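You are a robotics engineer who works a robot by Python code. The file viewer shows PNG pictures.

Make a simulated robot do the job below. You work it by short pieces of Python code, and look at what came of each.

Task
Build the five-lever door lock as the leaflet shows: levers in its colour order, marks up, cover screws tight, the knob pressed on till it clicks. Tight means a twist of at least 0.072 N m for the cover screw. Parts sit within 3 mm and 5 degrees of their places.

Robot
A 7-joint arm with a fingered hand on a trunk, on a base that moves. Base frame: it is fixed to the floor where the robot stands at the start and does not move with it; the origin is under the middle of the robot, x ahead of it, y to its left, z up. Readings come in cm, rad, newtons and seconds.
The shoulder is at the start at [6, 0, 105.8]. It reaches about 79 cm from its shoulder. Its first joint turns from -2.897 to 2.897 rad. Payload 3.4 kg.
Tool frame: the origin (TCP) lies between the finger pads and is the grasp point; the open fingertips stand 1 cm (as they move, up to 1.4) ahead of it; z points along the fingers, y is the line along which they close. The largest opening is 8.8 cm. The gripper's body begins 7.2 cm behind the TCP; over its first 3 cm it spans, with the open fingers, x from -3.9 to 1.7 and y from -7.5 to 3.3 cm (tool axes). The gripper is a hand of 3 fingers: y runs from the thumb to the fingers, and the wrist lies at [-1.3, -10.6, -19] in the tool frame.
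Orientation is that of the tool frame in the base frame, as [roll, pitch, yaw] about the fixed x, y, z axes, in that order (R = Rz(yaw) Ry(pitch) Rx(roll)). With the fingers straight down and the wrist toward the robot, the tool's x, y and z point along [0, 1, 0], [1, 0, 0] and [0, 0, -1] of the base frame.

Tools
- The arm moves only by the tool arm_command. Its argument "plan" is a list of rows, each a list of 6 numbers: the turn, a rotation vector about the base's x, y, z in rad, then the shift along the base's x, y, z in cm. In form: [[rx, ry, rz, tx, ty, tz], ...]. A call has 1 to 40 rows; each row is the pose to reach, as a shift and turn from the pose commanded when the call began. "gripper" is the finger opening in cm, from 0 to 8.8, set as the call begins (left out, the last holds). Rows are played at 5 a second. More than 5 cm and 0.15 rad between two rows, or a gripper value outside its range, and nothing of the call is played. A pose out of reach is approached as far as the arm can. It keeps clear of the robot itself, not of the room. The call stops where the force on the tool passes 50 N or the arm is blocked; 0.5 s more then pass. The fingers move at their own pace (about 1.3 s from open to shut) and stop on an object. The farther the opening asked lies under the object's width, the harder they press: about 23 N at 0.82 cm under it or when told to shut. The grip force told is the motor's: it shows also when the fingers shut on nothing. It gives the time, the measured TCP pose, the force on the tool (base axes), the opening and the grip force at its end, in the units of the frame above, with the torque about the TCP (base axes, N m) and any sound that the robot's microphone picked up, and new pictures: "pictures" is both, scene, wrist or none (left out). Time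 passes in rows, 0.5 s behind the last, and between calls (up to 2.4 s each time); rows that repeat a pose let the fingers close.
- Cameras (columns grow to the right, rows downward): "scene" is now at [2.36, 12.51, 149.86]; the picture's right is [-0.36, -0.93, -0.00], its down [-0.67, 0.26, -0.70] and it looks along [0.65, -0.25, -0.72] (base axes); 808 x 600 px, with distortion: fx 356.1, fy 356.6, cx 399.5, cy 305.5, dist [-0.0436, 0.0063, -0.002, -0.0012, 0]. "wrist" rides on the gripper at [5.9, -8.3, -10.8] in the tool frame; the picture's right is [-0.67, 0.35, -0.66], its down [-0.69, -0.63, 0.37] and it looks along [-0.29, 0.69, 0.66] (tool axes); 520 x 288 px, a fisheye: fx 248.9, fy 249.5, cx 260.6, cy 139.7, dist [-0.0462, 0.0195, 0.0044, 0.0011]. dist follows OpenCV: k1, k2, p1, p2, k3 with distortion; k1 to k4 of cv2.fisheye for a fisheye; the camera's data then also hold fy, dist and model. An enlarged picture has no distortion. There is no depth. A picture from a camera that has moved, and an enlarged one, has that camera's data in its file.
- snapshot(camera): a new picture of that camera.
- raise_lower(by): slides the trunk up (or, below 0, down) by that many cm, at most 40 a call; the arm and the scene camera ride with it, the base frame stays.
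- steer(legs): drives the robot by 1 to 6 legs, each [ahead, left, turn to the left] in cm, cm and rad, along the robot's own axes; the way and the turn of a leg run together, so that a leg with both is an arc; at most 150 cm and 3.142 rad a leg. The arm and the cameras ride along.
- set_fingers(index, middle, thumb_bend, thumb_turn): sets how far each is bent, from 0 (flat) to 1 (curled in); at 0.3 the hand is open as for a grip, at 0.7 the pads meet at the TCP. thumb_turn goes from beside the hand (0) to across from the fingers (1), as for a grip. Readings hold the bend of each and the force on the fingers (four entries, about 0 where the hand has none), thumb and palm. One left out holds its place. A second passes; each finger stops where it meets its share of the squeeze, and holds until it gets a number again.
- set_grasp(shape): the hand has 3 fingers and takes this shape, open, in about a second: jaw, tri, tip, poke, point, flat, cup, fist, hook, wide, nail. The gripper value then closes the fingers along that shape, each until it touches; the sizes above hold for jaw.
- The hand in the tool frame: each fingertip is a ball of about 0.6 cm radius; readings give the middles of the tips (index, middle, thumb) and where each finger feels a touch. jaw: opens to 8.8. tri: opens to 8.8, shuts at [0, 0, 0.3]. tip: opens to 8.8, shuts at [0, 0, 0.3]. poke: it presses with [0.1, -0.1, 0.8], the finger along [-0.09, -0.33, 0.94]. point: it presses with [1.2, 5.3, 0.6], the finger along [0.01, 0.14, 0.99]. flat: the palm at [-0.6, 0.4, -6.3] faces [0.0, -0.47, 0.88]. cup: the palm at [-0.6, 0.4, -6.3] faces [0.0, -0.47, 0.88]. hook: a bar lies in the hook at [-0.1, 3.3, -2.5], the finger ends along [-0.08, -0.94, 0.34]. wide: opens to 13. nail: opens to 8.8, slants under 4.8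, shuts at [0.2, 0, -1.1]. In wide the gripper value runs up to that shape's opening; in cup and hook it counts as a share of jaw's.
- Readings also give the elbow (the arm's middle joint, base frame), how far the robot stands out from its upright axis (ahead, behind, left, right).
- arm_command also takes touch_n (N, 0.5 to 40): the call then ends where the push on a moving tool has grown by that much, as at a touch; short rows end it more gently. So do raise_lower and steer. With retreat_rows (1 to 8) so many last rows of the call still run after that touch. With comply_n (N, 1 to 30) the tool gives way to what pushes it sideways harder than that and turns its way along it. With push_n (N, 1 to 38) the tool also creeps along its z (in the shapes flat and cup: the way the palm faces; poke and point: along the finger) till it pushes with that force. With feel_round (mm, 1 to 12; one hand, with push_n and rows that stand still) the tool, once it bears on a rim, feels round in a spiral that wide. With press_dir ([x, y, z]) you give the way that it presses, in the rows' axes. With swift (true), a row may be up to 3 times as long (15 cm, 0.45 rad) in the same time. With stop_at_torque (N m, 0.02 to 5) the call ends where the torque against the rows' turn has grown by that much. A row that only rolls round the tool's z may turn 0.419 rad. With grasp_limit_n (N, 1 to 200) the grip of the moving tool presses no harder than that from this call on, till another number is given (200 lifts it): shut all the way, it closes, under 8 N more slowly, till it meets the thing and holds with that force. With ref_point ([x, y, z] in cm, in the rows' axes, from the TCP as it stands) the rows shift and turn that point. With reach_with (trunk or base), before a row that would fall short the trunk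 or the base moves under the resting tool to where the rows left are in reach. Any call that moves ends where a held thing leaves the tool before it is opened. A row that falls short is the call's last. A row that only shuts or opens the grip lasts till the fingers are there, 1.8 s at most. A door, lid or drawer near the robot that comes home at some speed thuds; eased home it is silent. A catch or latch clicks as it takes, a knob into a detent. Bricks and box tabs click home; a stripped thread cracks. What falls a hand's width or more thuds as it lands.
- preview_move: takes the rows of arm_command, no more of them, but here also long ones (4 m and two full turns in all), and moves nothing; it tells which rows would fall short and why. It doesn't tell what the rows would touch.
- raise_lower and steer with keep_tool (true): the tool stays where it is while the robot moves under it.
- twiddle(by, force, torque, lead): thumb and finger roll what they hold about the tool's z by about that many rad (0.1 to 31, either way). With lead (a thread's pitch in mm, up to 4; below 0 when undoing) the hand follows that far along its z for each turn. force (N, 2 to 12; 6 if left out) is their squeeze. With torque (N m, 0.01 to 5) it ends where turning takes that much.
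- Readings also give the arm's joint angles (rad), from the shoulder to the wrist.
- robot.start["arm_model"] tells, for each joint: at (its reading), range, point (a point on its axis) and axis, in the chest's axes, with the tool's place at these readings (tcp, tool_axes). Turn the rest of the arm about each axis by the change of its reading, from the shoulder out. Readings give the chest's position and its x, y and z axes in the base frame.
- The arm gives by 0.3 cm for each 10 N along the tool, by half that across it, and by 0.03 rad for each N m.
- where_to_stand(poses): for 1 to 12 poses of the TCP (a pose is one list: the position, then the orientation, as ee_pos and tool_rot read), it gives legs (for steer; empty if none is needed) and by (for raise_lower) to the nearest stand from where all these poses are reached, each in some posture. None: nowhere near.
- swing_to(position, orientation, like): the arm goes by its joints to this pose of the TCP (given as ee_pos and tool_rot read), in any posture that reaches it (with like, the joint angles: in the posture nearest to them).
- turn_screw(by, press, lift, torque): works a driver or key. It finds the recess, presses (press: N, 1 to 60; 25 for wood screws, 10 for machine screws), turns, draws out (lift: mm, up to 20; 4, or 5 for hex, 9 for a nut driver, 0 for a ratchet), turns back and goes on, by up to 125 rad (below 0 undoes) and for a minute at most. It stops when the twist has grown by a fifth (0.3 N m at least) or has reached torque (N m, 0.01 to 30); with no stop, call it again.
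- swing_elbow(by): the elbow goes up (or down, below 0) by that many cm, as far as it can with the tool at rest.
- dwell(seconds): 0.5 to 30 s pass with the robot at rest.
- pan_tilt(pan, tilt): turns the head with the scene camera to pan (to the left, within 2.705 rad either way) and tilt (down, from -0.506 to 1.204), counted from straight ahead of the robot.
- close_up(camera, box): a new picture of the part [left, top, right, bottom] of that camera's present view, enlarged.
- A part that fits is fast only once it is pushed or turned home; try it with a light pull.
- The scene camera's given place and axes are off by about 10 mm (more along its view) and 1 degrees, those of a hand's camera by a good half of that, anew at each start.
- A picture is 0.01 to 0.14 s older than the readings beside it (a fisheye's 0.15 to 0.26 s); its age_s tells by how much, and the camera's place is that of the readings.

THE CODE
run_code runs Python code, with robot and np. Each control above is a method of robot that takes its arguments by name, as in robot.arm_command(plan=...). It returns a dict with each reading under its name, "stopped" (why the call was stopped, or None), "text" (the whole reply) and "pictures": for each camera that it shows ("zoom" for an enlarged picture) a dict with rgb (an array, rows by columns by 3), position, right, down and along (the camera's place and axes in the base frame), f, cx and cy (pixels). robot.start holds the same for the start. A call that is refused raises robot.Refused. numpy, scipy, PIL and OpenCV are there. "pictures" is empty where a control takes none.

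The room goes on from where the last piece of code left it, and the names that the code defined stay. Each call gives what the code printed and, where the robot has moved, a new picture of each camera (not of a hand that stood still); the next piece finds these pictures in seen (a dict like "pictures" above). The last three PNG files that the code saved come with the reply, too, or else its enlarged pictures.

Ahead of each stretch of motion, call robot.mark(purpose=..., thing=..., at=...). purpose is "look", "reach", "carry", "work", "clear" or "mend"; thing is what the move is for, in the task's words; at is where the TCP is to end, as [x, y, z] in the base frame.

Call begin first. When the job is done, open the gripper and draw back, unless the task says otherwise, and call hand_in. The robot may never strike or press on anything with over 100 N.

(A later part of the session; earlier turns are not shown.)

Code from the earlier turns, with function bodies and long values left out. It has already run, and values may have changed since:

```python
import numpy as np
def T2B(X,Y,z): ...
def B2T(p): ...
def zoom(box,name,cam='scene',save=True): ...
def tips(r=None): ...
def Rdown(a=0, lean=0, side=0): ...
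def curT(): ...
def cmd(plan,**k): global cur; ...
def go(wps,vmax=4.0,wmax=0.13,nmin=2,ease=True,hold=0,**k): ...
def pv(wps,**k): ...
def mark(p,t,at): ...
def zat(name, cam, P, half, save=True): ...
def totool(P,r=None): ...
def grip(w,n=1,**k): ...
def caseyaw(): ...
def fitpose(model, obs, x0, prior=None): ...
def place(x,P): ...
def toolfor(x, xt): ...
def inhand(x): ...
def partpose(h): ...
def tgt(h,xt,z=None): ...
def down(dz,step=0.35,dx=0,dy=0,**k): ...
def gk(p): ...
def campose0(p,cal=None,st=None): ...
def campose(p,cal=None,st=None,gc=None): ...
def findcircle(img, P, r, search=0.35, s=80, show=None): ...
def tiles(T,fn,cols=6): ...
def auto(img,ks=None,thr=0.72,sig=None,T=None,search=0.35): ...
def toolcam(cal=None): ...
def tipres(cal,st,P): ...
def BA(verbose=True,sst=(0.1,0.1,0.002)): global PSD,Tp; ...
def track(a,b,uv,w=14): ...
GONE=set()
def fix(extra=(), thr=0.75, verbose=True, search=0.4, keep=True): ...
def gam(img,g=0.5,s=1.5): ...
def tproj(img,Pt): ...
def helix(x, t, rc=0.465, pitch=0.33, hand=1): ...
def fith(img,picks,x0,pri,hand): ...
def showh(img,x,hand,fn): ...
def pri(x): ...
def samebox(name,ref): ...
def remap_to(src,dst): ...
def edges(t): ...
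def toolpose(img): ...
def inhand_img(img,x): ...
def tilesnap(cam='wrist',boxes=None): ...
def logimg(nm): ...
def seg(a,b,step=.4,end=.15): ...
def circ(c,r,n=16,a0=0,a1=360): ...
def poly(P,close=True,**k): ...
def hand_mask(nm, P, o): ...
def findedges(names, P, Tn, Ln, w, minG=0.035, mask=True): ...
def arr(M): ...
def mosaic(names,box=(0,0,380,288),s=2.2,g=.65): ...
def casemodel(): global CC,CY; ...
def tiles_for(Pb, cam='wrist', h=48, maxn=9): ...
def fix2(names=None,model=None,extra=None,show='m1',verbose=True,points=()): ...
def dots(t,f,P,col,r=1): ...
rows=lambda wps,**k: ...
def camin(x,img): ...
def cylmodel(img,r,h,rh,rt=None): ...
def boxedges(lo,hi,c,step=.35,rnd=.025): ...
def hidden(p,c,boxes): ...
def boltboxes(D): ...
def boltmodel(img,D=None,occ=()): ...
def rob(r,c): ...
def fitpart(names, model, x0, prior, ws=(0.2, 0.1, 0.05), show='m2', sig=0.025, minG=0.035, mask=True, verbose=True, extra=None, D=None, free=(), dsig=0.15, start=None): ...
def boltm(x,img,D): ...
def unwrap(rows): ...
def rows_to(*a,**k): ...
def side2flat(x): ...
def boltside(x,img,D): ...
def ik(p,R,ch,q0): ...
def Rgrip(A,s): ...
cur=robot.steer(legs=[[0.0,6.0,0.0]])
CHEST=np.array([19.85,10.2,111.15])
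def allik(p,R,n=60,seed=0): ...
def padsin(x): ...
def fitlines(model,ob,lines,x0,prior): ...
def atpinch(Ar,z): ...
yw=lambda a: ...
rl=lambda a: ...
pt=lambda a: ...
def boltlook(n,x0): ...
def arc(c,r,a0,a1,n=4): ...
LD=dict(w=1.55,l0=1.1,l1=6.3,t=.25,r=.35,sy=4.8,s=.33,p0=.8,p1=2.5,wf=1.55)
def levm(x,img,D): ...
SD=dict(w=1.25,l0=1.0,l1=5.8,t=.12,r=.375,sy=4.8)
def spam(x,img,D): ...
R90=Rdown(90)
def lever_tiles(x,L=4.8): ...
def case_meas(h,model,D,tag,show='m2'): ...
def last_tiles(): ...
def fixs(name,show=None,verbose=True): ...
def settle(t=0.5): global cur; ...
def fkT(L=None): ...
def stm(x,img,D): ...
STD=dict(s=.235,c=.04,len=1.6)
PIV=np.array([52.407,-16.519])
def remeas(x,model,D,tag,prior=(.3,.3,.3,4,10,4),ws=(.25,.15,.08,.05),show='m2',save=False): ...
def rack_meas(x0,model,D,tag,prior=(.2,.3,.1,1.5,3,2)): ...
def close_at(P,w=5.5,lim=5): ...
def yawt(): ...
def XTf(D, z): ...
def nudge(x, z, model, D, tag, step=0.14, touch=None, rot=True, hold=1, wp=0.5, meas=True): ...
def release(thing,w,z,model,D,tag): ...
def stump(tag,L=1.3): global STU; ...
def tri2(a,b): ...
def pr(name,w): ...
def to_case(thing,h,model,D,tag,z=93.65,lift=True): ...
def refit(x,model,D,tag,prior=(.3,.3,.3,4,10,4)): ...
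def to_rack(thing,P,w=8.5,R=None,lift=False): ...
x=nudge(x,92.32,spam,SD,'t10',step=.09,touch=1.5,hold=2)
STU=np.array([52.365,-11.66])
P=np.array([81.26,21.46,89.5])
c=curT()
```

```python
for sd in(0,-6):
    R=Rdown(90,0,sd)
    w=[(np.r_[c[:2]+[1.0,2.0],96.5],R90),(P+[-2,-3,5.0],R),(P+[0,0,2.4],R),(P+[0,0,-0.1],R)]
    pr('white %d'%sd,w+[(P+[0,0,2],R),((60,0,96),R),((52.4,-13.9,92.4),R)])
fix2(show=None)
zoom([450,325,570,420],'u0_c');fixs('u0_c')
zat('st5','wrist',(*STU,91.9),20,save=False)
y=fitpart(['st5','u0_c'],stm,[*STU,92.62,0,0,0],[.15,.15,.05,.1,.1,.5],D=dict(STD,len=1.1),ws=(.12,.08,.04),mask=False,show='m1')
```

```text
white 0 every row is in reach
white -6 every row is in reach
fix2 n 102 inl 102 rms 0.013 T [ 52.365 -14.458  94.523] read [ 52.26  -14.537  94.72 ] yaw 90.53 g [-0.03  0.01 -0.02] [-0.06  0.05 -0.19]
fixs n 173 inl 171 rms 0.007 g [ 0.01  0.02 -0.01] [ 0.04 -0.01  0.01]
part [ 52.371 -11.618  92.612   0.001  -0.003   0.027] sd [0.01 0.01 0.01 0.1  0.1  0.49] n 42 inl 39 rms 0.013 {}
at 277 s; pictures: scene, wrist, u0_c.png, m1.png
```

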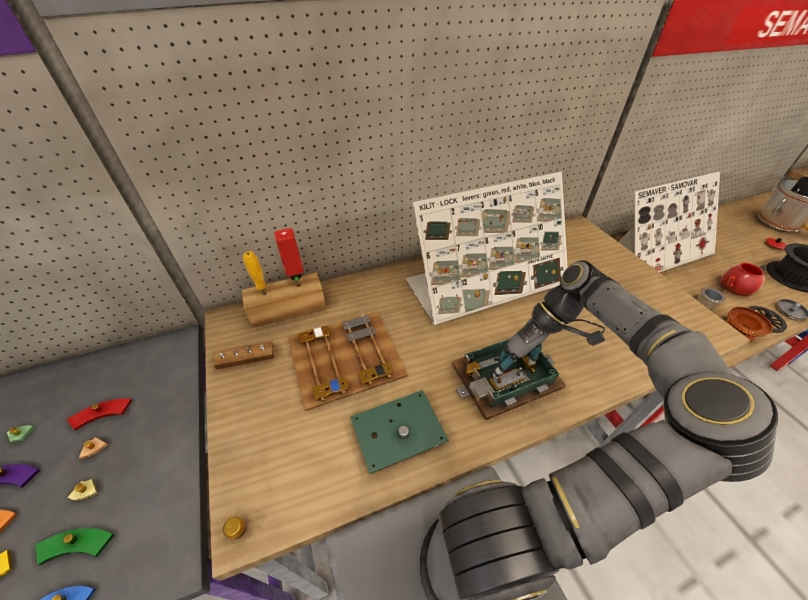

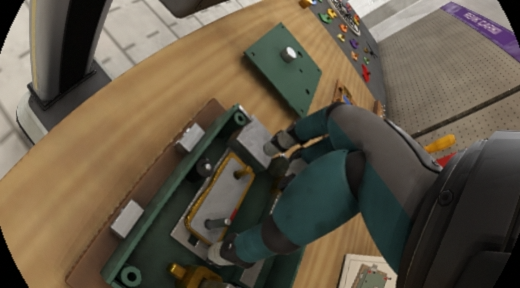

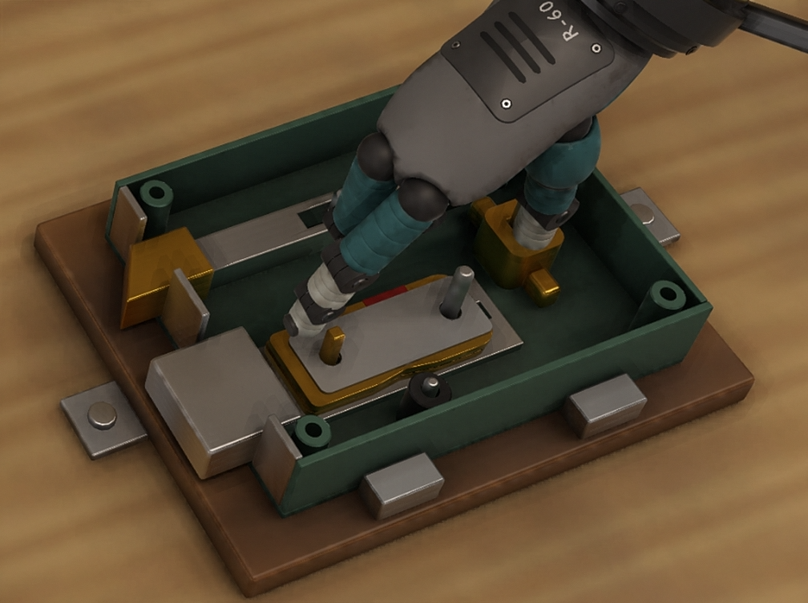

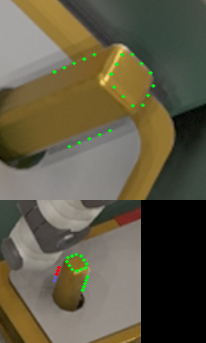

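```python
STU=np.array([52.37,-11.635])
def to_rack2(thing,P,w=8.6,R=None):
    R=R90 if R is None else R;P=np.array(P,float);c=curT();mark('reach',thing,P)
    go([(np.r_[c[:2]+[1.0,2.0],96.5],None),(P+[-2,-3,5.0],R),(P+[0,0,2.4],R),(P+[0,0,0.22],R)],vmax=3.5,hold=2,gripper=w)
    fix();print('fk',fkT(),'tips',B2T(tips()[0]),B2T(tips()[2]))
to_rack2('white lever',(81.26,21.5,89.5))
zat('u1_s','scene',(81.2,21.4,89.5),28)
```

```text
t 281.6 T [81.204 21.391 89.78 ] yaw 89.92 tilt [0.06 0.03] F [-0.3 -0.3 -0.1] w 8.09 g 0.0 stop None
   q [-2.857, -1.468, -2.0, 0.613, -0.506, 1.283, -1.45] elbow [ 51.9   5.6 112.3] chest z 111.03 tips [[0.03, 4.9, 0.21], [-0.67, -0.36, -4.01], [0.08, -4.92, 0.05]] ff [0.0, 0.1, 0.0, 0.1, 0.0, 0.1]
    mean force: [-0.03, -0.03, 0.17] | joints allow a turn about the tool's z of: [1.047, 0.0]
fix [('Wp', 0.8), ('Bp', 0.5), ('S3l', 0.5)] T [81.297 21.586 89.87 ] read [81.204 21.391 89.78 ] yaw 89.89 sd [0.02 0.02 0.02]
fk [81.205 21.48  90.001] tips [81.277 26.486 89.665] [81.208 16.666 89.813]
at 282 s; pictures: scene, wrist, u1_s.png
```

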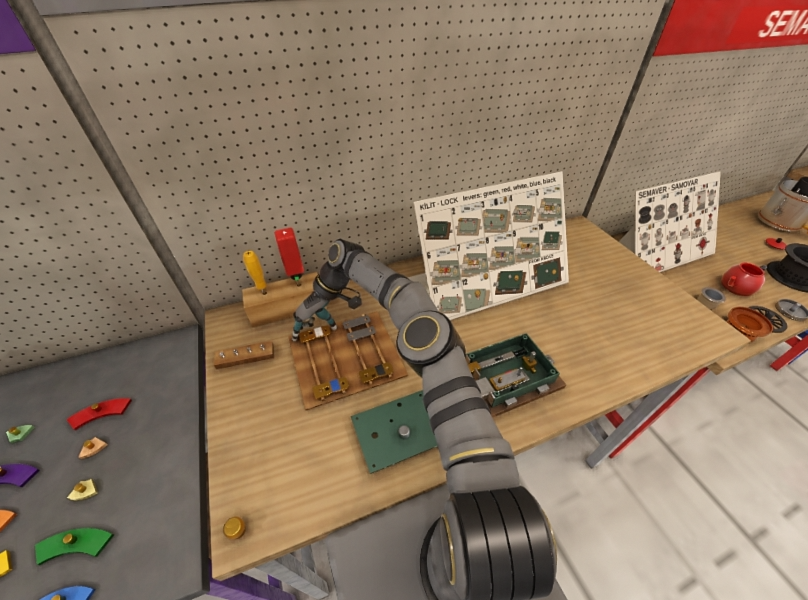

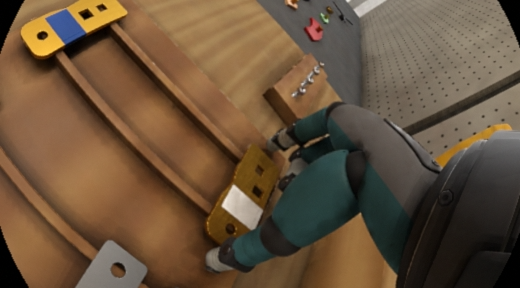

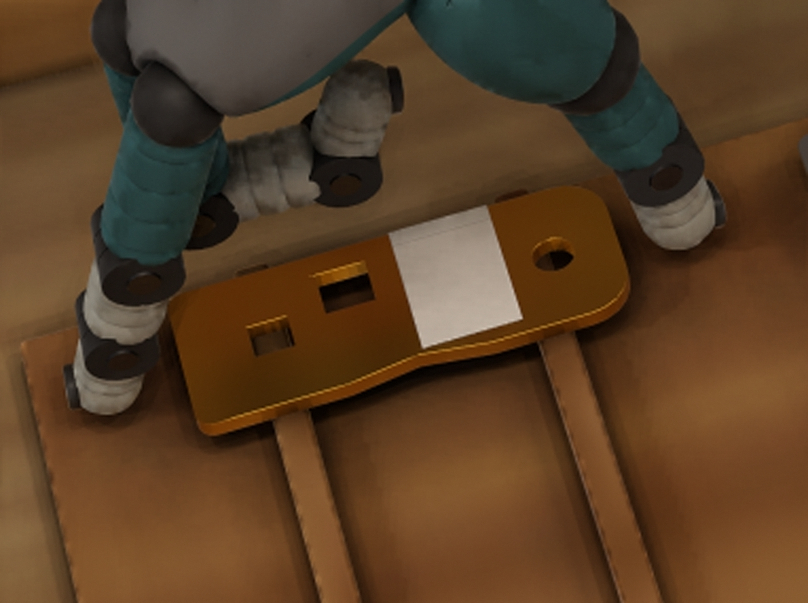

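```python
for sd in(0,-2,-4,-6):
    R=Rdown(90,0,sd);pr('%d'%sd,[((81.26,21.46,89.45),R),((81.26,21.46,89.2),R)])
    q,e=ik(np.array([81.26,21.46,89.45]),R,CHEST,np.array(cur['joint angles']));print(q.round(2),e)
```

```text
0 every row is in reach
[-2.86 -1.43 -2.15  0.64 -0.35  1.24 -1.49] 0.12455995247982798
-2 every row is in reach
[-2.82 -1.4  -2.14  0.73 -0.36  1.18 -1.5 ] 0.06905696675445228
-4 every row is in reach
[-2.79 -1.38 -2.14  0.81 -0.36  1.12 -1.51] 0.0330395861725421
-6 every row is in reach
[-2.75 -1.35 -2.13  0.88 -0.37  1.06 -1.51] 0.007737560204496674
at 282 s; pictures: scene, wrist
```

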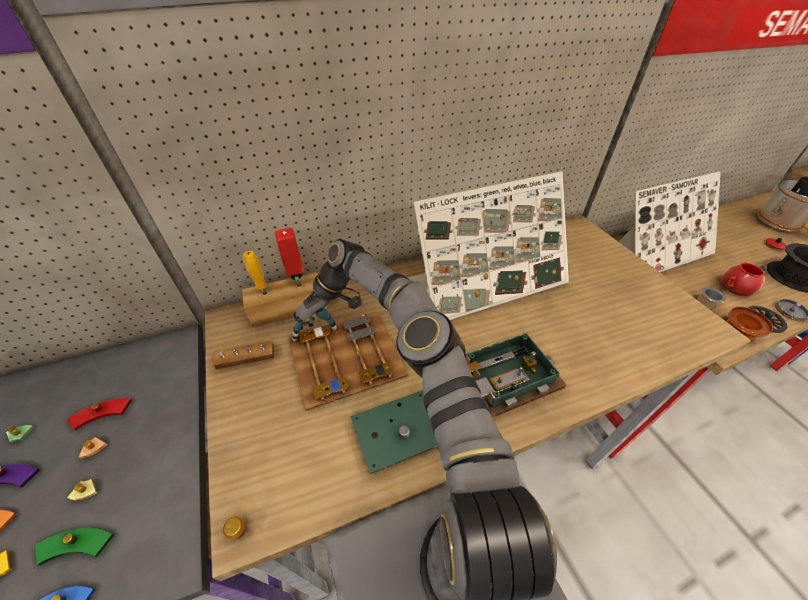

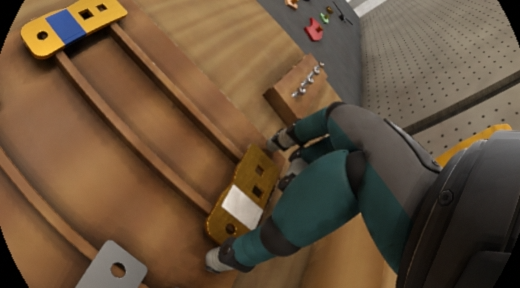

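```python
Rw=Rdown(90,0,-4)
go([((81.24,21.46,89.5),Rw)],wmax=.04,hold=2)
fix();print('fk',fkT(),'tips',B2T(tips()[0]),B2T(tips()[2]))
```

```text
t 283.1 T [81.291 21.33  89.44 ] yaw 89.92 tilt [3.78 0.14] F [-0.1  0.2 -0.1] w 8.09 g 0.1 stop None
   q [-2.768, -1.433, -1.997, 0.789, -0.524, 1.159, -1.45] elbow [ 51.2   3.4 113.3] chest z 111.03 tips [[0.03, 4.9, 0.21], [-0.67, -0.36, -4.01], [0.08, -4.92, 0.05]] ff [0.0, 0.0, 0.0, 0.0, 0.0, 0.1]
    mean force: [-0.16, -0.11, 0.0] | joints allow a turn about the tool's z of: [1.047, 0.0]
fix [('Wp', 0.5), ('Bp', 0.2), ('S3l', 0.6)] T [81.298 21.338 89.493] read [81.291 21.33  89.44 ] yaw 89.93 sd [0.02 0.02 0.02]
fk [81.232 21.302 89.587] tips [81.287 26.239 89.289] [81.216 16.419 89.431]
at 283 s; pictures: scene, wrist, 1197_zoom.png, 1198_zoom.png, 1199_zoom.png
```

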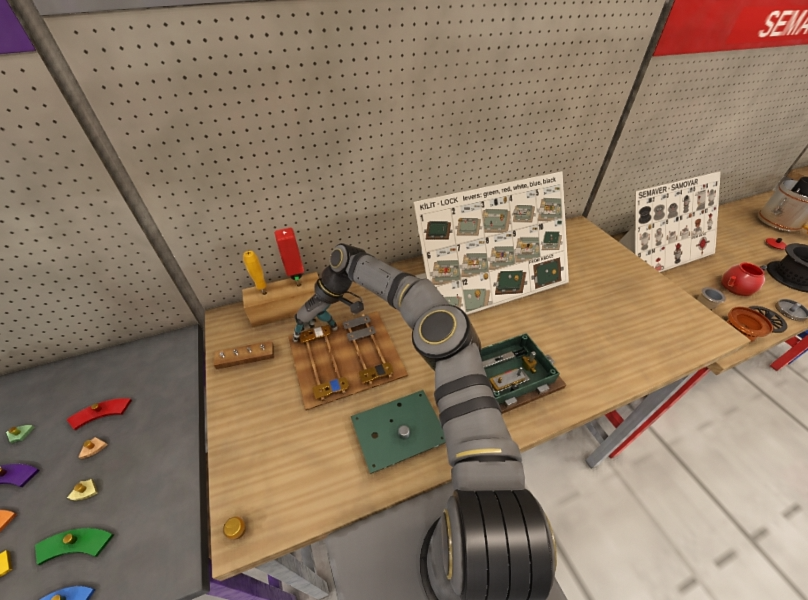

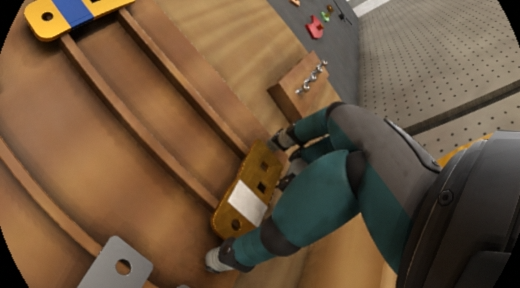

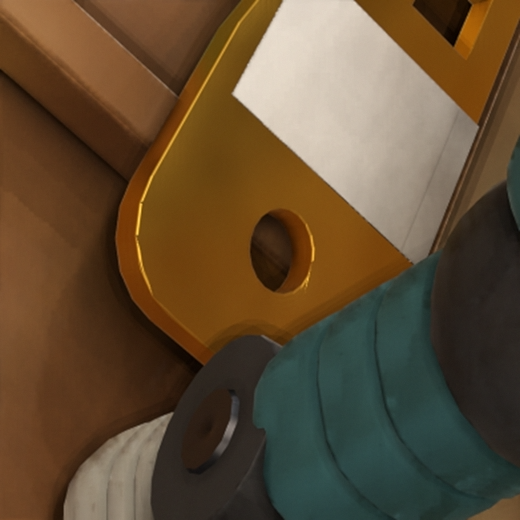

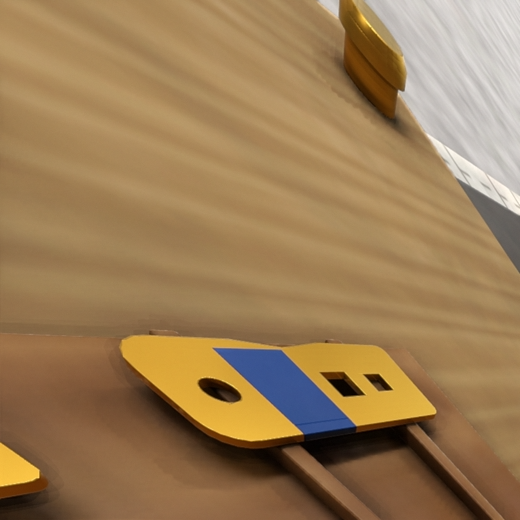

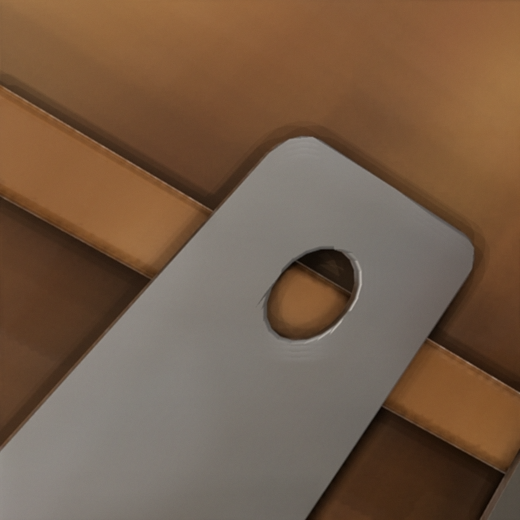

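```python
grip(6.0,n=8,grasp_limit_n=3.5)
GONE.add('Wp')
x,h=rack_meas(np.array([81.22,18.8,89.34,0,0,0]),levm,LD,'u2',prior=(.2,.3,.05,2,2,2))
```

```text
t 285.3 T [81.289 21.339 89.43 ] yaw 89.97 tilt [3.78 0.15] F [ 0.  -0.1  0.6] w 6.75 g 3.5 stop None
   q [-2.768, -1.433, -1.997, 0.789, -0.524, 1.159, -1.45] elbow [ 51.1   3.3 113.3] chest z 111.03 tips [[0.03, 4.13, 0.29], [-0.74, -0.27, -4.51], [0.02, -4.05, 0.18]] ff [4.7, 0.0, 0.1, 0.0, 4.6, 0.0]
    mean force: [-0.15, -0.09, -0.23] | touch: [[0.01, 3.81, -0.02], -, [-0.01, -3.58, 0.24]] | joints allow a turn about the tool's z of: [1.047, 0.0]
part [81.208 18.875 89.352  0.187 -0.338  0.053] sd [0.01 0.   0.01 0.15 0.26 0.14] n 153 inl 151 rms 0.012 {}
T [81.288 21.346 89.468] inhand [ 0.086 -2.471  0.107] [-179.878   -3.388  179.896]
at 285 s; pictures: scene, wrist, u2_s.png, m2.png
```

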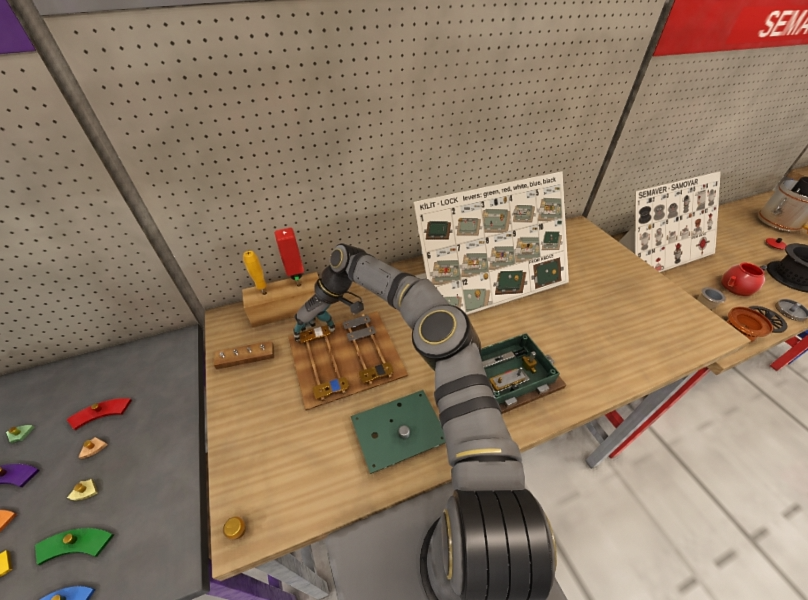

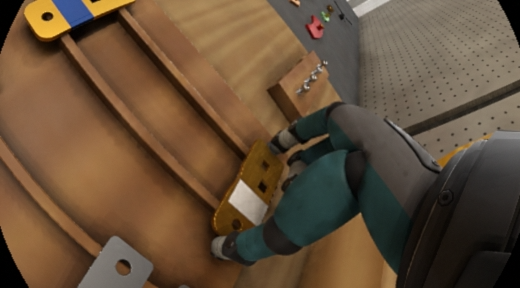

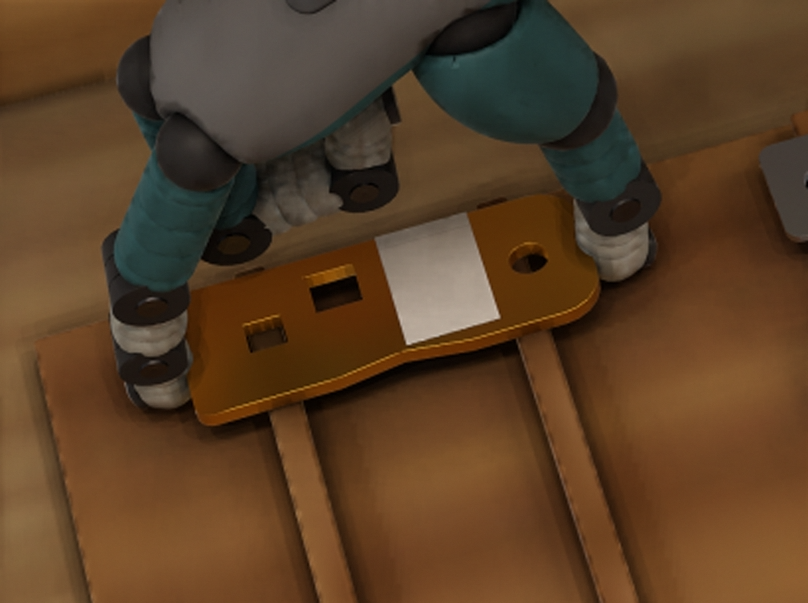

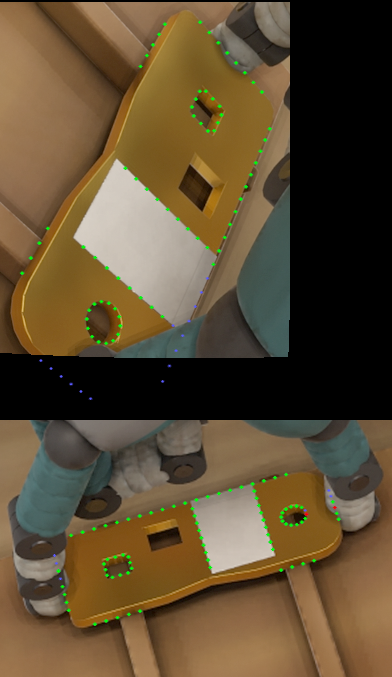

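```python
x=to_case('white lever',h,levm,LD,'u3',z=93.62)
```

```text
t 291.1 T [ 52.199 -14.119  93.8  ] yaw 90.43 tilt [3.95 0.06] F [-0.1 -0.4 -0.6] w 6.72 g 3.7 stop None
   q [-1.372, -1.129, -1.888, 1.662, -0.489, 1.414, -2.018] elbow [ 24.3 -14.  121.4] chest z 111.06 tips [[0.03, 4.13, 0.29], [-0.74, -0.27, -4.51], [0.02, -4.05, 0.18]] ff [4.5, 0.0, 0.1, 0.0, 4.4, 0.0]
    mean force: [-0.06, -0.01, -0.72] | touch: [[-0.04, 3.77, 0.11], -, [-0.07, -3.6, -0.19]] | joints allow a turn about the tool's z of: [2.443, -1.571]
fix2 n 92 inl 92 rms 0.012 T [ 52.286 -14.101  93.802] read [ 52.199 -14.119  93.8  ] yaw 90.46 g [ 0.02 -0.04 -0.05] [-0.13  0.04  0.01]
fixs n 191 inl 189 rms 0.008 g [-0.    0.03 -0.01] [ 0.05  0.   -0.  ]
part [ 52.259 -16.547  93.987  -4.072  -3.307   0.781] sd [0.01 0.   0.01 0.14 0.36 0.13] n 128 inl 124 rms 0.015 {}
stump hole [ 52.214 -11.77   93.647] err piv [-0.148 -0.028] err stump [-0.156 -0.135] fk [ 52.36  -14.071  93.74 ]
at 291 s; pictures: scene, wrist, m2.png
```

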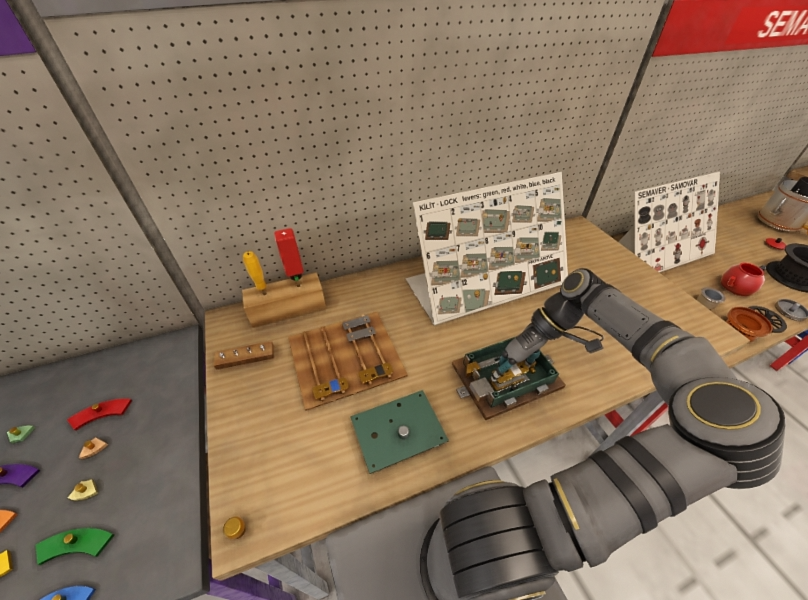

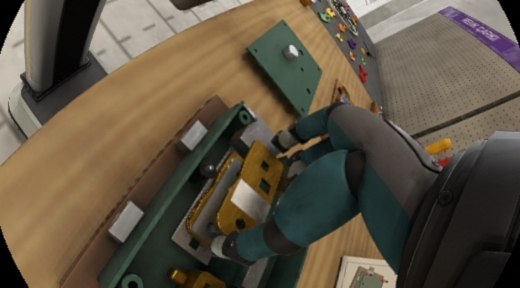

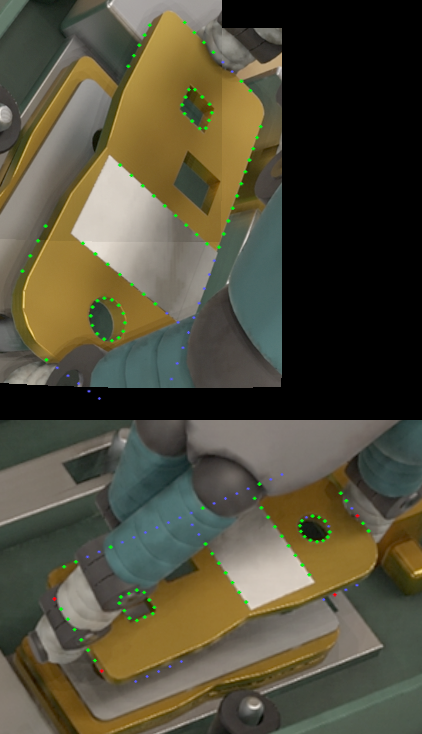

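```python
xt=XTf(LD,93.6);xt[3]=-0.7;xt[1]=PIV[1]+0.03
P,R=toolfor(x,xt);f0=fkT();c0=curT()
go([(P,R)],wmax=0.05,hold=1)
print('fk',fkT()-f0,'wanted',P-c0)
x=remeas(xt,levm,LD,'u4')
```

```text
t 292.0 T [ 52.43  -14.052  93.49 ] yaw 90.26 tilt [0.56 2.96] F [-0.8  0.8 -0.4] w 6.72 g 4.0 stop None
   q [-1.438, -1.161, -1.92, 1.581, -0.471, 1.487, -1.993] elbow [ 25.7 -14.3 120.6] chest z 111.06 tips [[0.03, 4.13, 0.29], [-0.74, -0.27, -4.51], [0.02, -4.05, 0.18]] ff [4.5, 0.0, 0.0, 0.1, 4.6, 0.1]
    touch: [[-0.01, 3.79, 0.08], -, [-0.03, -3.57, -0.19]] | joints allow a turn about the tool's z of: [2.269, -1.571]
fk [ 0.238  0.12  -0.228] wanted [ 0.152  0.065 -0.246]
fix2 n 90 inl 90 rms 0.013 T [ 52.524 -14.012  93.512] read [ 52.43  -14.052  93.49 ] yaw 90.42 g [ 0.01 -0.05  0.11] [0.03 0.06 0.06]
fixs n 188 inl 183 rms 0.008 g [-0.    0.02 -0.01] [ 0.04 -0.   -0.  ]
part [ 52.5   -16.487  93.618  -1.469  -0.007   0.8  ] sd [0.01 0.   0.01 0.14 0.36 0.14] n 128 inl 123 rms 0.016 {}
stump hole [ 52.433 -11.699  93.495] err piv [0.093 0.032] err stump [ 0.063 -0.064] fk [ 52.597 -13.95   93.512]
at 292 s; pictures: scene, wrist, m2.png
```

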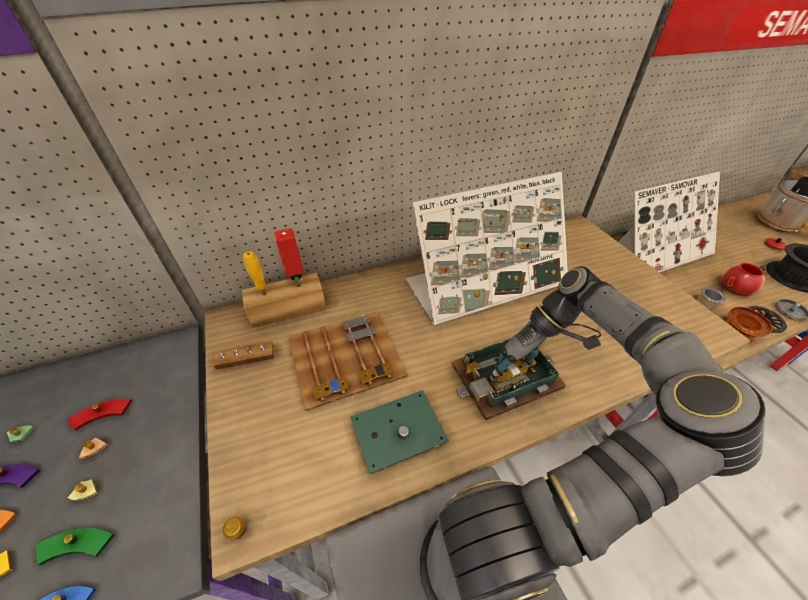

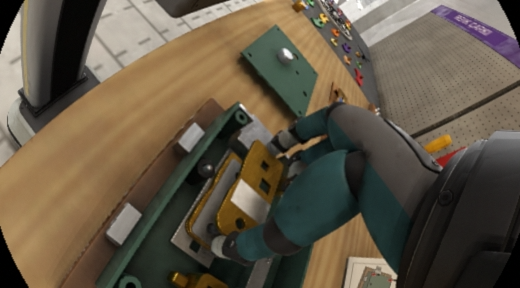

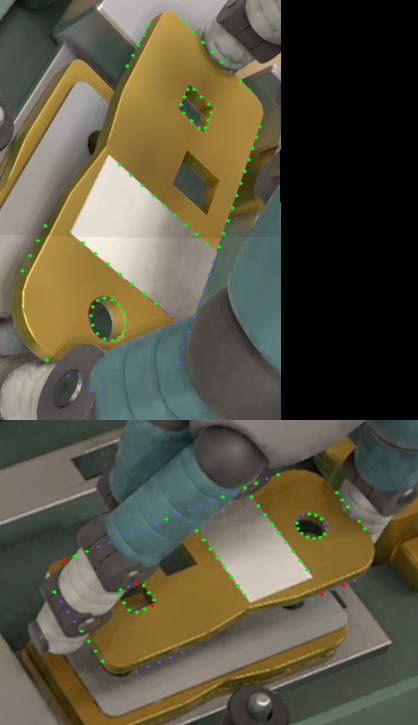

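```python
def sink(x,d,z,model,D,tag,step=.12,touch=1.8,hold=1):
    dz=z-x[2];n=max(2,int(np.ceil(abs(dz)/step)));db=T2B(d[0],d[1],0)
    plan=[[0.,0.,0.,float(db[0]),float(db[1]),float(dz*(i+.3)/(n+.3))] for i in range(n+1)];plan+=[plan[-1]]*hold
    f0=fkT();cmd(plan,touch_n=touch)
    if cur['stopped']: settle()
    df=fkT()-f0;print('asked',np.r_[d,dz].round(3),'fk',df)
    return remeas(x+np.r_[df,0,0,0],model,D,tag)
x=sink(x,(-0.065,0.01),92.92,levm,LD,'u5',step=.14)
```

```text
t 293.6 T [ 52.403 -14.028  92.97 ] yaw 90.26 tilt [0.44 2.96] F [-0.3 -0.3  0.5] w 6.71 g 3.1 stop None
   q [-1.436, -1.171, -1.93, 1.585, -0.48, 1.477, -1.997] elbow [ 26.  -14.5 120.4] chest z 111.06 tips [[0.03, 4.13, 0.29], [-0.74, -0.27, -4.51], [0.02, -4.05, 0.18]] ff [4.5, 0.0, 0.0, 0.1, 4.7, 0.0]
    touch: [[-0.08, 3.81, 0.13], -, [0.04, -3.6, -0.31]] | joints allow a turn about the tool's z of: [2.269, -1.571]
asked [-0.065  0.01  -0.698] fk [-0.186 -0.048 -0.657]
fix2 n 96 inl 96 rms 0.011 T [ 52.458 -13.987  93.021] read [ 52.403 -14.028  92.97 ] yaw 90.29 g [ 0.01 -0.    0.06] [-0.02  0.04  0.02]
fixs n 192 inl 188 rms 0.010 g [ 0.    0.03 -0.03] [ 0.06 -0.01 -0.  ]
part [ 52.402 -16.429  93.097  -1.515   0.283   0.098] sd [0.01 0.   0.01 0.14 0.33 0.12] n 129 inl 124 rms 0.014 {}
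stump hole [ 52.394 -11.64   92.971] err piv [-0.005  0.09 ] err stump [ 0.024 -0.005] fk [ 52.412 -13.998  92.855]
at 294 s; pictures: scene, wrist, m2.png
```

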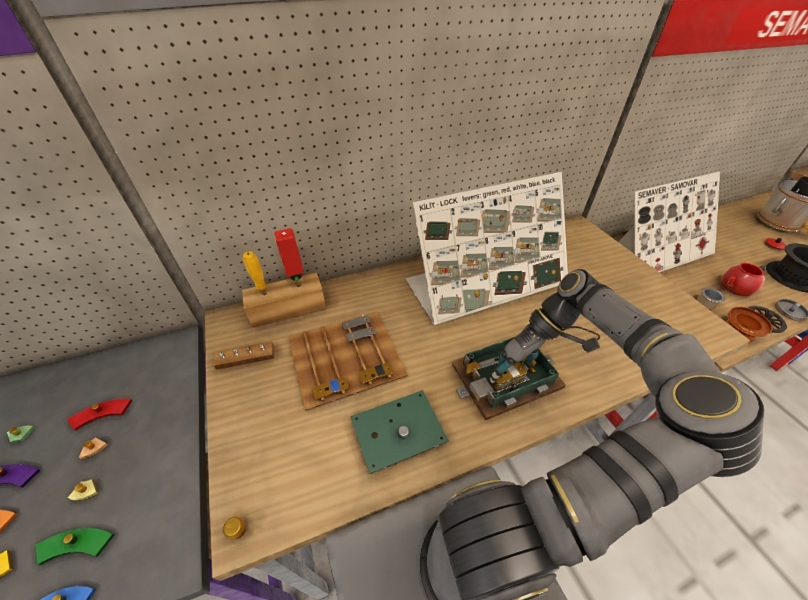

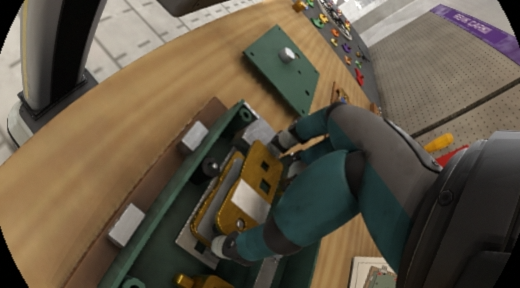

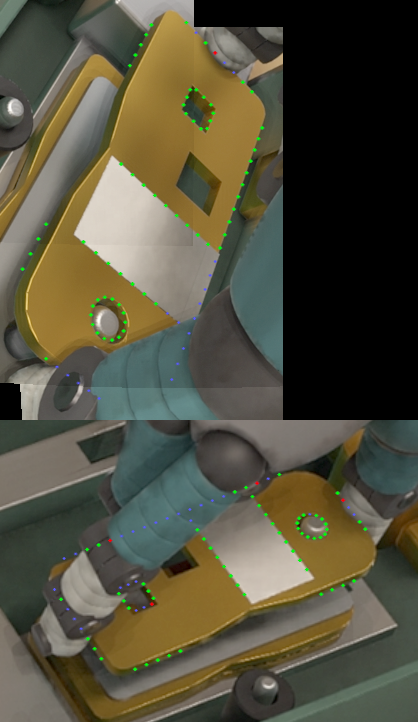

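```python
x=sink(x,(0.0,-0.02),92.45,levm,LD,'u6',step=.12,touch=2.0)
zoom([225,135,305,215],'u6_w','wrist')
```

```text
t 295.4 T [ 52.447 -13.997  92.18 ] yaw 90.26 tilt [0.44 2.96] F [ 0.5 -0.1 -0.5] w 6.71 g 3.3 stop None
   q [-1.443, -1.183, -1.939, 1.583, -0.489, 1.466, -2.002] elbow [ 25.7 -14.5 119.6] chest z 111.07 tips [[0.03, 4.13, 0.29], [-0.74, -0.27, -4.51], [0.02, -4.05, 0.18]] ff [5.3, 0.1, 0.1, 0.1, 4.5, 0.0]
    touch: [[-0.05, 3.89, 0.18], -, [-0.02, -3.66, -0.22]] | joints allow a turn about the tool's z of: [2.269, -1.571]
asked [ 0.    -0.02  -0.647] fk [ 0.135  0.034 -0.63 ]
fix2 n 88 inl 88 rms 0.011 T [ 52.532 -13.999  92.333] read [ 52.447 -13.997  92.18 ] yaw 90.28 g [-0.02 -0.07 -0.04] [-0.1   0.02  0.08]
fixs n 184 inl 180 rms 0.007 g [ 0.01  0.03 -0.01] [ 0.06 -0.01  0.01]
part [ 52.508 -16.434  92.421  -1.732   1.162   0.347] sd [0.01 0.   0.01 0.15 0.36 0.15] n 127 inl 117 rms 0.017 {}
stump hole [ 52.476 -11.647  92.276] err piv [0.101 0.085] err stump [ 0.106 -0.012] fk [ 52.547 -13.964  92.225]
at 295 s; pictures: scene, wrist, m2.png, u6_w.png
```

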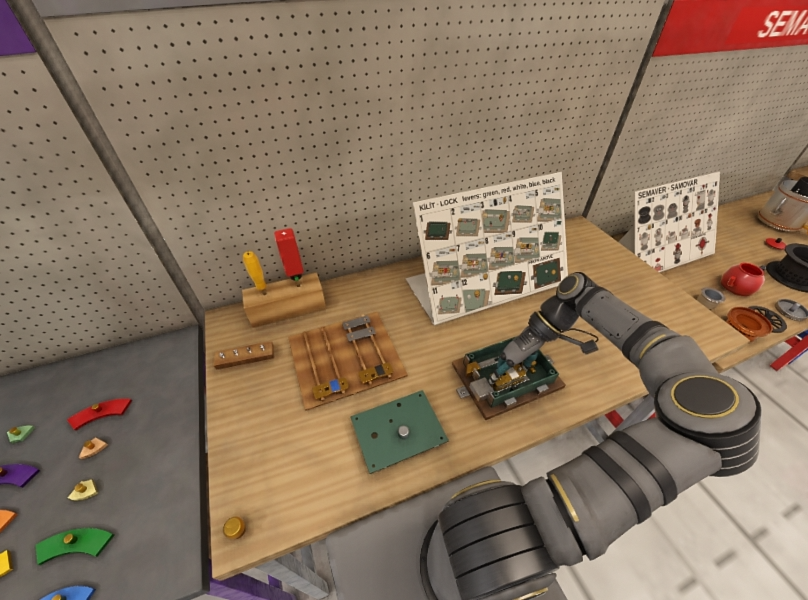

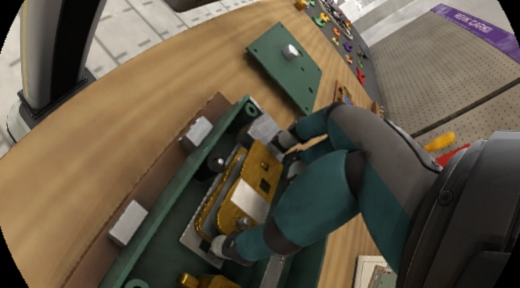

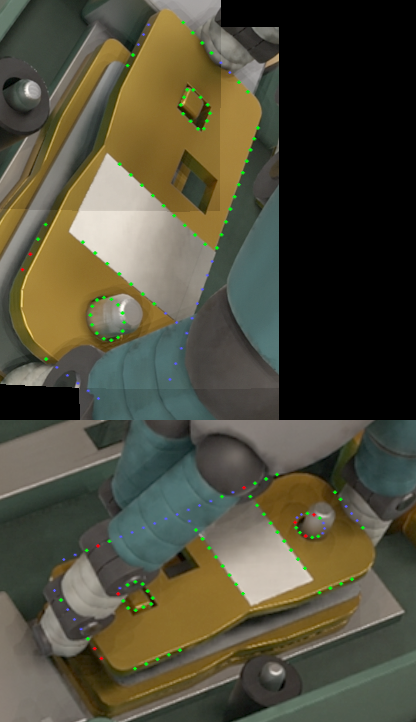

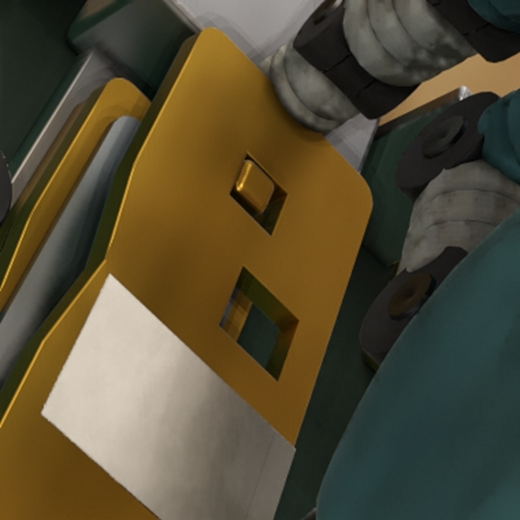

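```python
d=T2B(-0.08,-0.2,0);cmd([[0,0,0,float(d[0]*s),float(d[1]*s),0.] for s in(.5,1)],touch_n=4)
xw=release('white lever',8.5,91.1,levm,LD,'u7')
zoom([190,130,310,288],'u7_w','wrist')
print(stump('st6',L=0.8))
```

```text
t 296.4 T [ 52.393 -14.154  92.21 ] yaw 90.26 tilt [0.5  3.07] F [0.9 2.5 0. ] w 6.71 g 3.7 stop None
   q [-1.442, -1.185, -1.941, 1.578, -0.49, 1.471, -2.005] elbow [ 25.9 -14.5 119.9] chest z 111.06 tips [[-0.07, 4.2, 0.28], [-0.74, -0.27, -4.51], [0.02, -3.97, 0.29]] ff [5.8, 0.0, 0.1, 0.0, 3.7, 0.1]
    touch: [[-0.08, 3.97, 0.05], -, [-0.04, -3.53, -0.31]] | joints allow a turn about the tool's z of: [2.269, -1.571]
t 301.7 T [ 52.354 -14.205  92.2  ] yaw 90.32 tilt [0.5  2.96] F [ 0.5  0.4 -0.1] w 7.88 g 0.0 stop None
   q [-1.442, -1.185, -1.941, 1.578, -0.492, 1.471, -2.005] elbow [ 25.9 -14.5 119.9] chest z 111.06 tips [[0.03, 4.81, 0.2], [-0.7, -0.34, -4.03], [0.03, -4.81, 0.31]] ff [0.0, 0.1, 0.1, 0.0, 0.2, 0.1]
    mean force: [0.07, 0.29, -0.11] | joints allow a turn about the tool's z of: [2.269, -1.571]
fix2 n 90 inl 90 rms 0.011 T [ 52.383 -14.214  92.204] read [ 52.354 -14.205  92.2  ] yaw 90.27 g [ 0.09  0.03 -0.06] [-0.11  0.07 -0.03]
fixs n 193 inl 186 rms 0.008 g [ 0.02  0.04 -0.01] [ 0.06 -0.03  0.01]
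part [ 52.336 -16.48   91.15    0.213   0.163   0.059] sd [0.01 0.   0.01 0.13 0.32 0.12] n 147 inl 143 rms 0.014 {}
stump hole [ 52.331 -11.69   91.168] err piv [-0.071  0.039] err stump [-0.039 -0.055] fk [ 52.404 -14.159  92.164]
part [ 52.361 -11.651  92.62   -0.001  -0.002   0.048] sd [0.01 0.02 0.01 0.1  0.1  0.5 ] n 18 inl 18 rms 0.008 {}
[ 52.361 -11.651]
at 304 s; pictures: scene, wrist, m2.png, u7_w.png, m1.png
```

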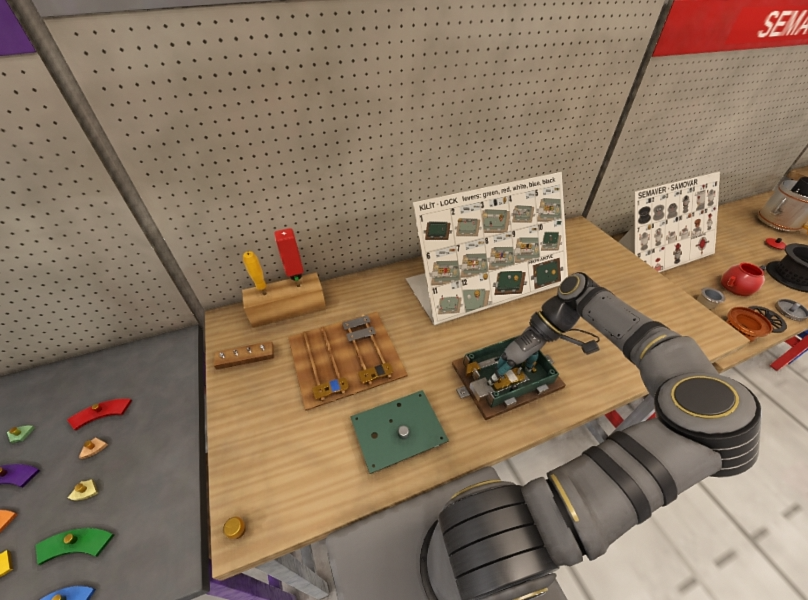

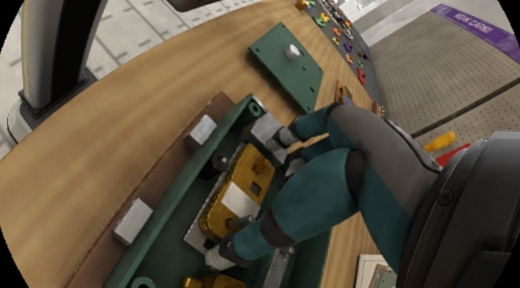

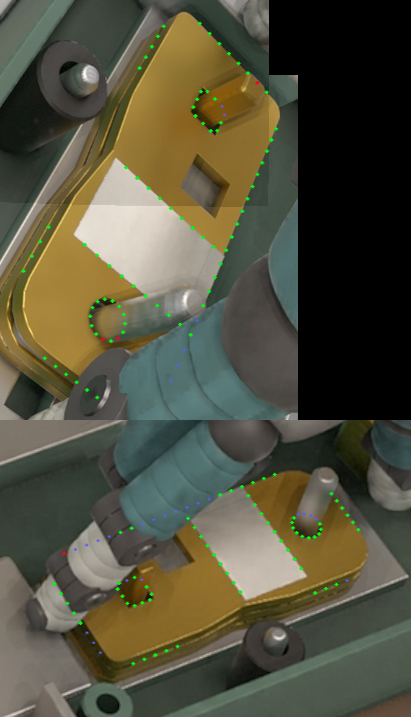

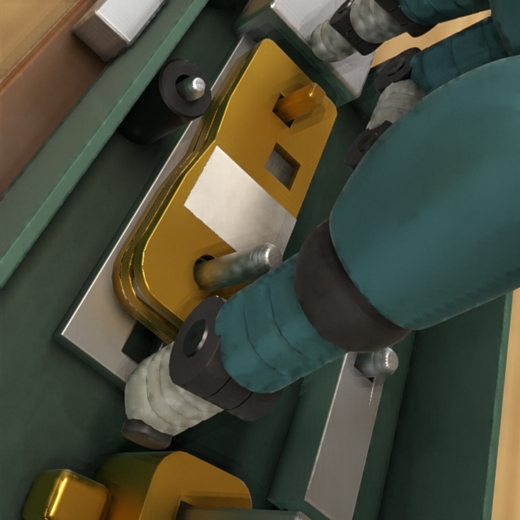

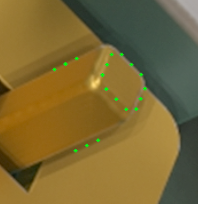

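```python
STU=np.array([52.365,-11.655])
to_rack('spacer',(77.22,10.84,89.5),w=8.5)
zat('v1_s','scene',(77.2,11,89.5),28)
```

```text
t 307.9 T [77.238 11.016 89.68 ] yaw 90.20 tilt [-0.    0.38] F [-0.1 -0.4 -0.7] w 7.85 g 0.0 stop None
   q [-2.473, -1.386, -1.991, 0.984, -0.499, 1.251, -1.539] elbow [ 48.   -3.4 114.5] chest z 111.2 tips [[0.03, 4.81, 0.2], [-0.7, -0.34, -4.03], [-0.06, -4.88, 0.2]] ff [0.0, 0.0, 0.0, 0.0, 0.0, 0.0]
    mean force: [0.24, 0.08, -0.39] | joints allow a turn about the tool's z of: [1.222, -0.349]
fix [('Bp', 1.3), ('Kp', 1.2), ('S3r', 0.3), ('S4r', 0.3)] T [77.298 10.889 89.722] read [77.238 11.016 89.68 ] yaw 90.13 sd [0.02 0.02 0.02]
fk [77.255 10.899 89.744] tips [77.257 15.701 89.559] [77.369  6.011 89.485]
at 310 s; pictures: scene, wrist, v1_s.png
```

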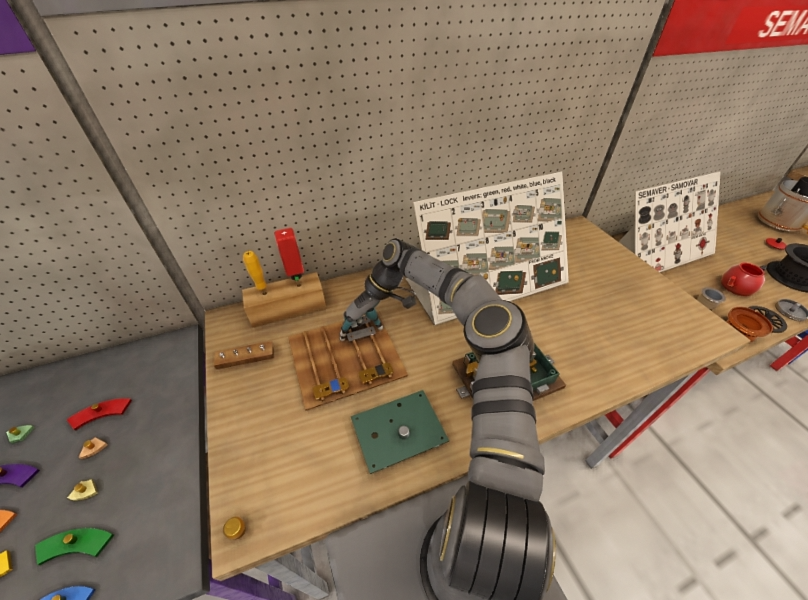

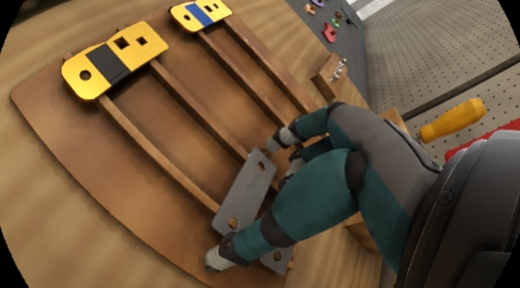

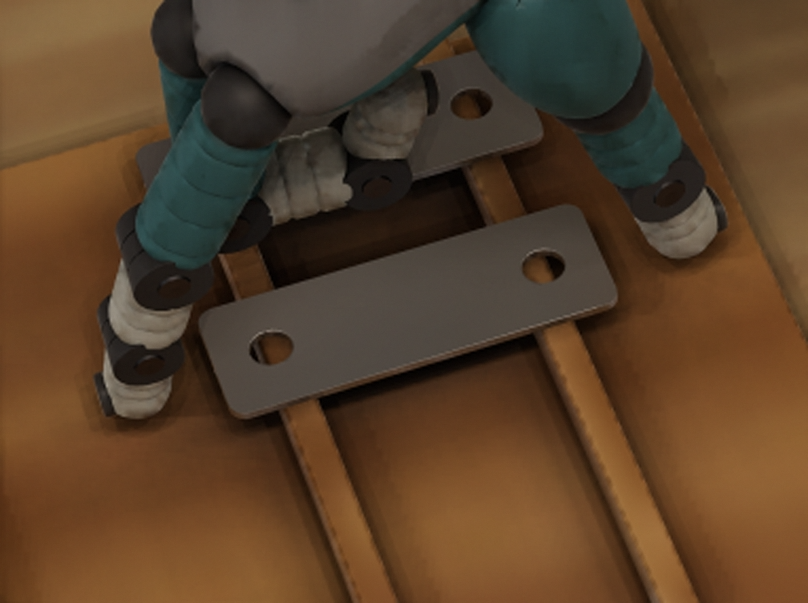

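```python
def close_at(P,w=5.5,lim=2.5,n=9):
    d=T2B(*(np.array(P)-curT()));row=[0,0,0]+[float(v) for v in d]
    cmd([row]*n,gripper=w,grasp_limit_n=lim)
close_at((77.22,10.84,89.49),lim=2.3)
GONE.update(['S3l','S3r'])
x,h=rack_meas(np.array([77.205,8.58,89.33,0,0,0.]),spam,SD,'v2',prior=(.2,.3,.05,2,2,2))
```

```text
t 313.7 T [77.15 10.83 89.46] yaw 90.20 tilt [-0.    0.49] F [-0.2 -0.1 -1. ] w 6.45 g 2.0 stop None
   q [-2.466, -1.386, -1.991, 0.993, -0.501, 1.246, -1.541] elbow [ 48.   -3.6 114.4] chest z 111.2 tips [[0.04, 3.69, 0.34], [-0.73, -0.3, -4.26], [-0.01, -3.83, 0.2]] ff [3.1, 0.1, 0.0, 0.0, 3.1, 0.1]
    mean force: [-0.19, 0.18, -0.01] | touch: [[0.14, 3.35, 0.15], -, [0.02, -3.49, 0.02]] | joints allow a turn about the tool's z of: [1.222, -0.349]
part [77.272  8.398 89.402  0.041  1.68   0.97 ] sd [0.01 0.01 0.02 0.22 0.26 0.18] n 147 inl 145 rms 0.015 {}
T [77.169 10.834 89.509] inhand [-0.094 -2.438  0.087] [179.552  -1.651 179.249]
at 314 s; pictures: scene, wrist, v2_s.png, m2.png
```

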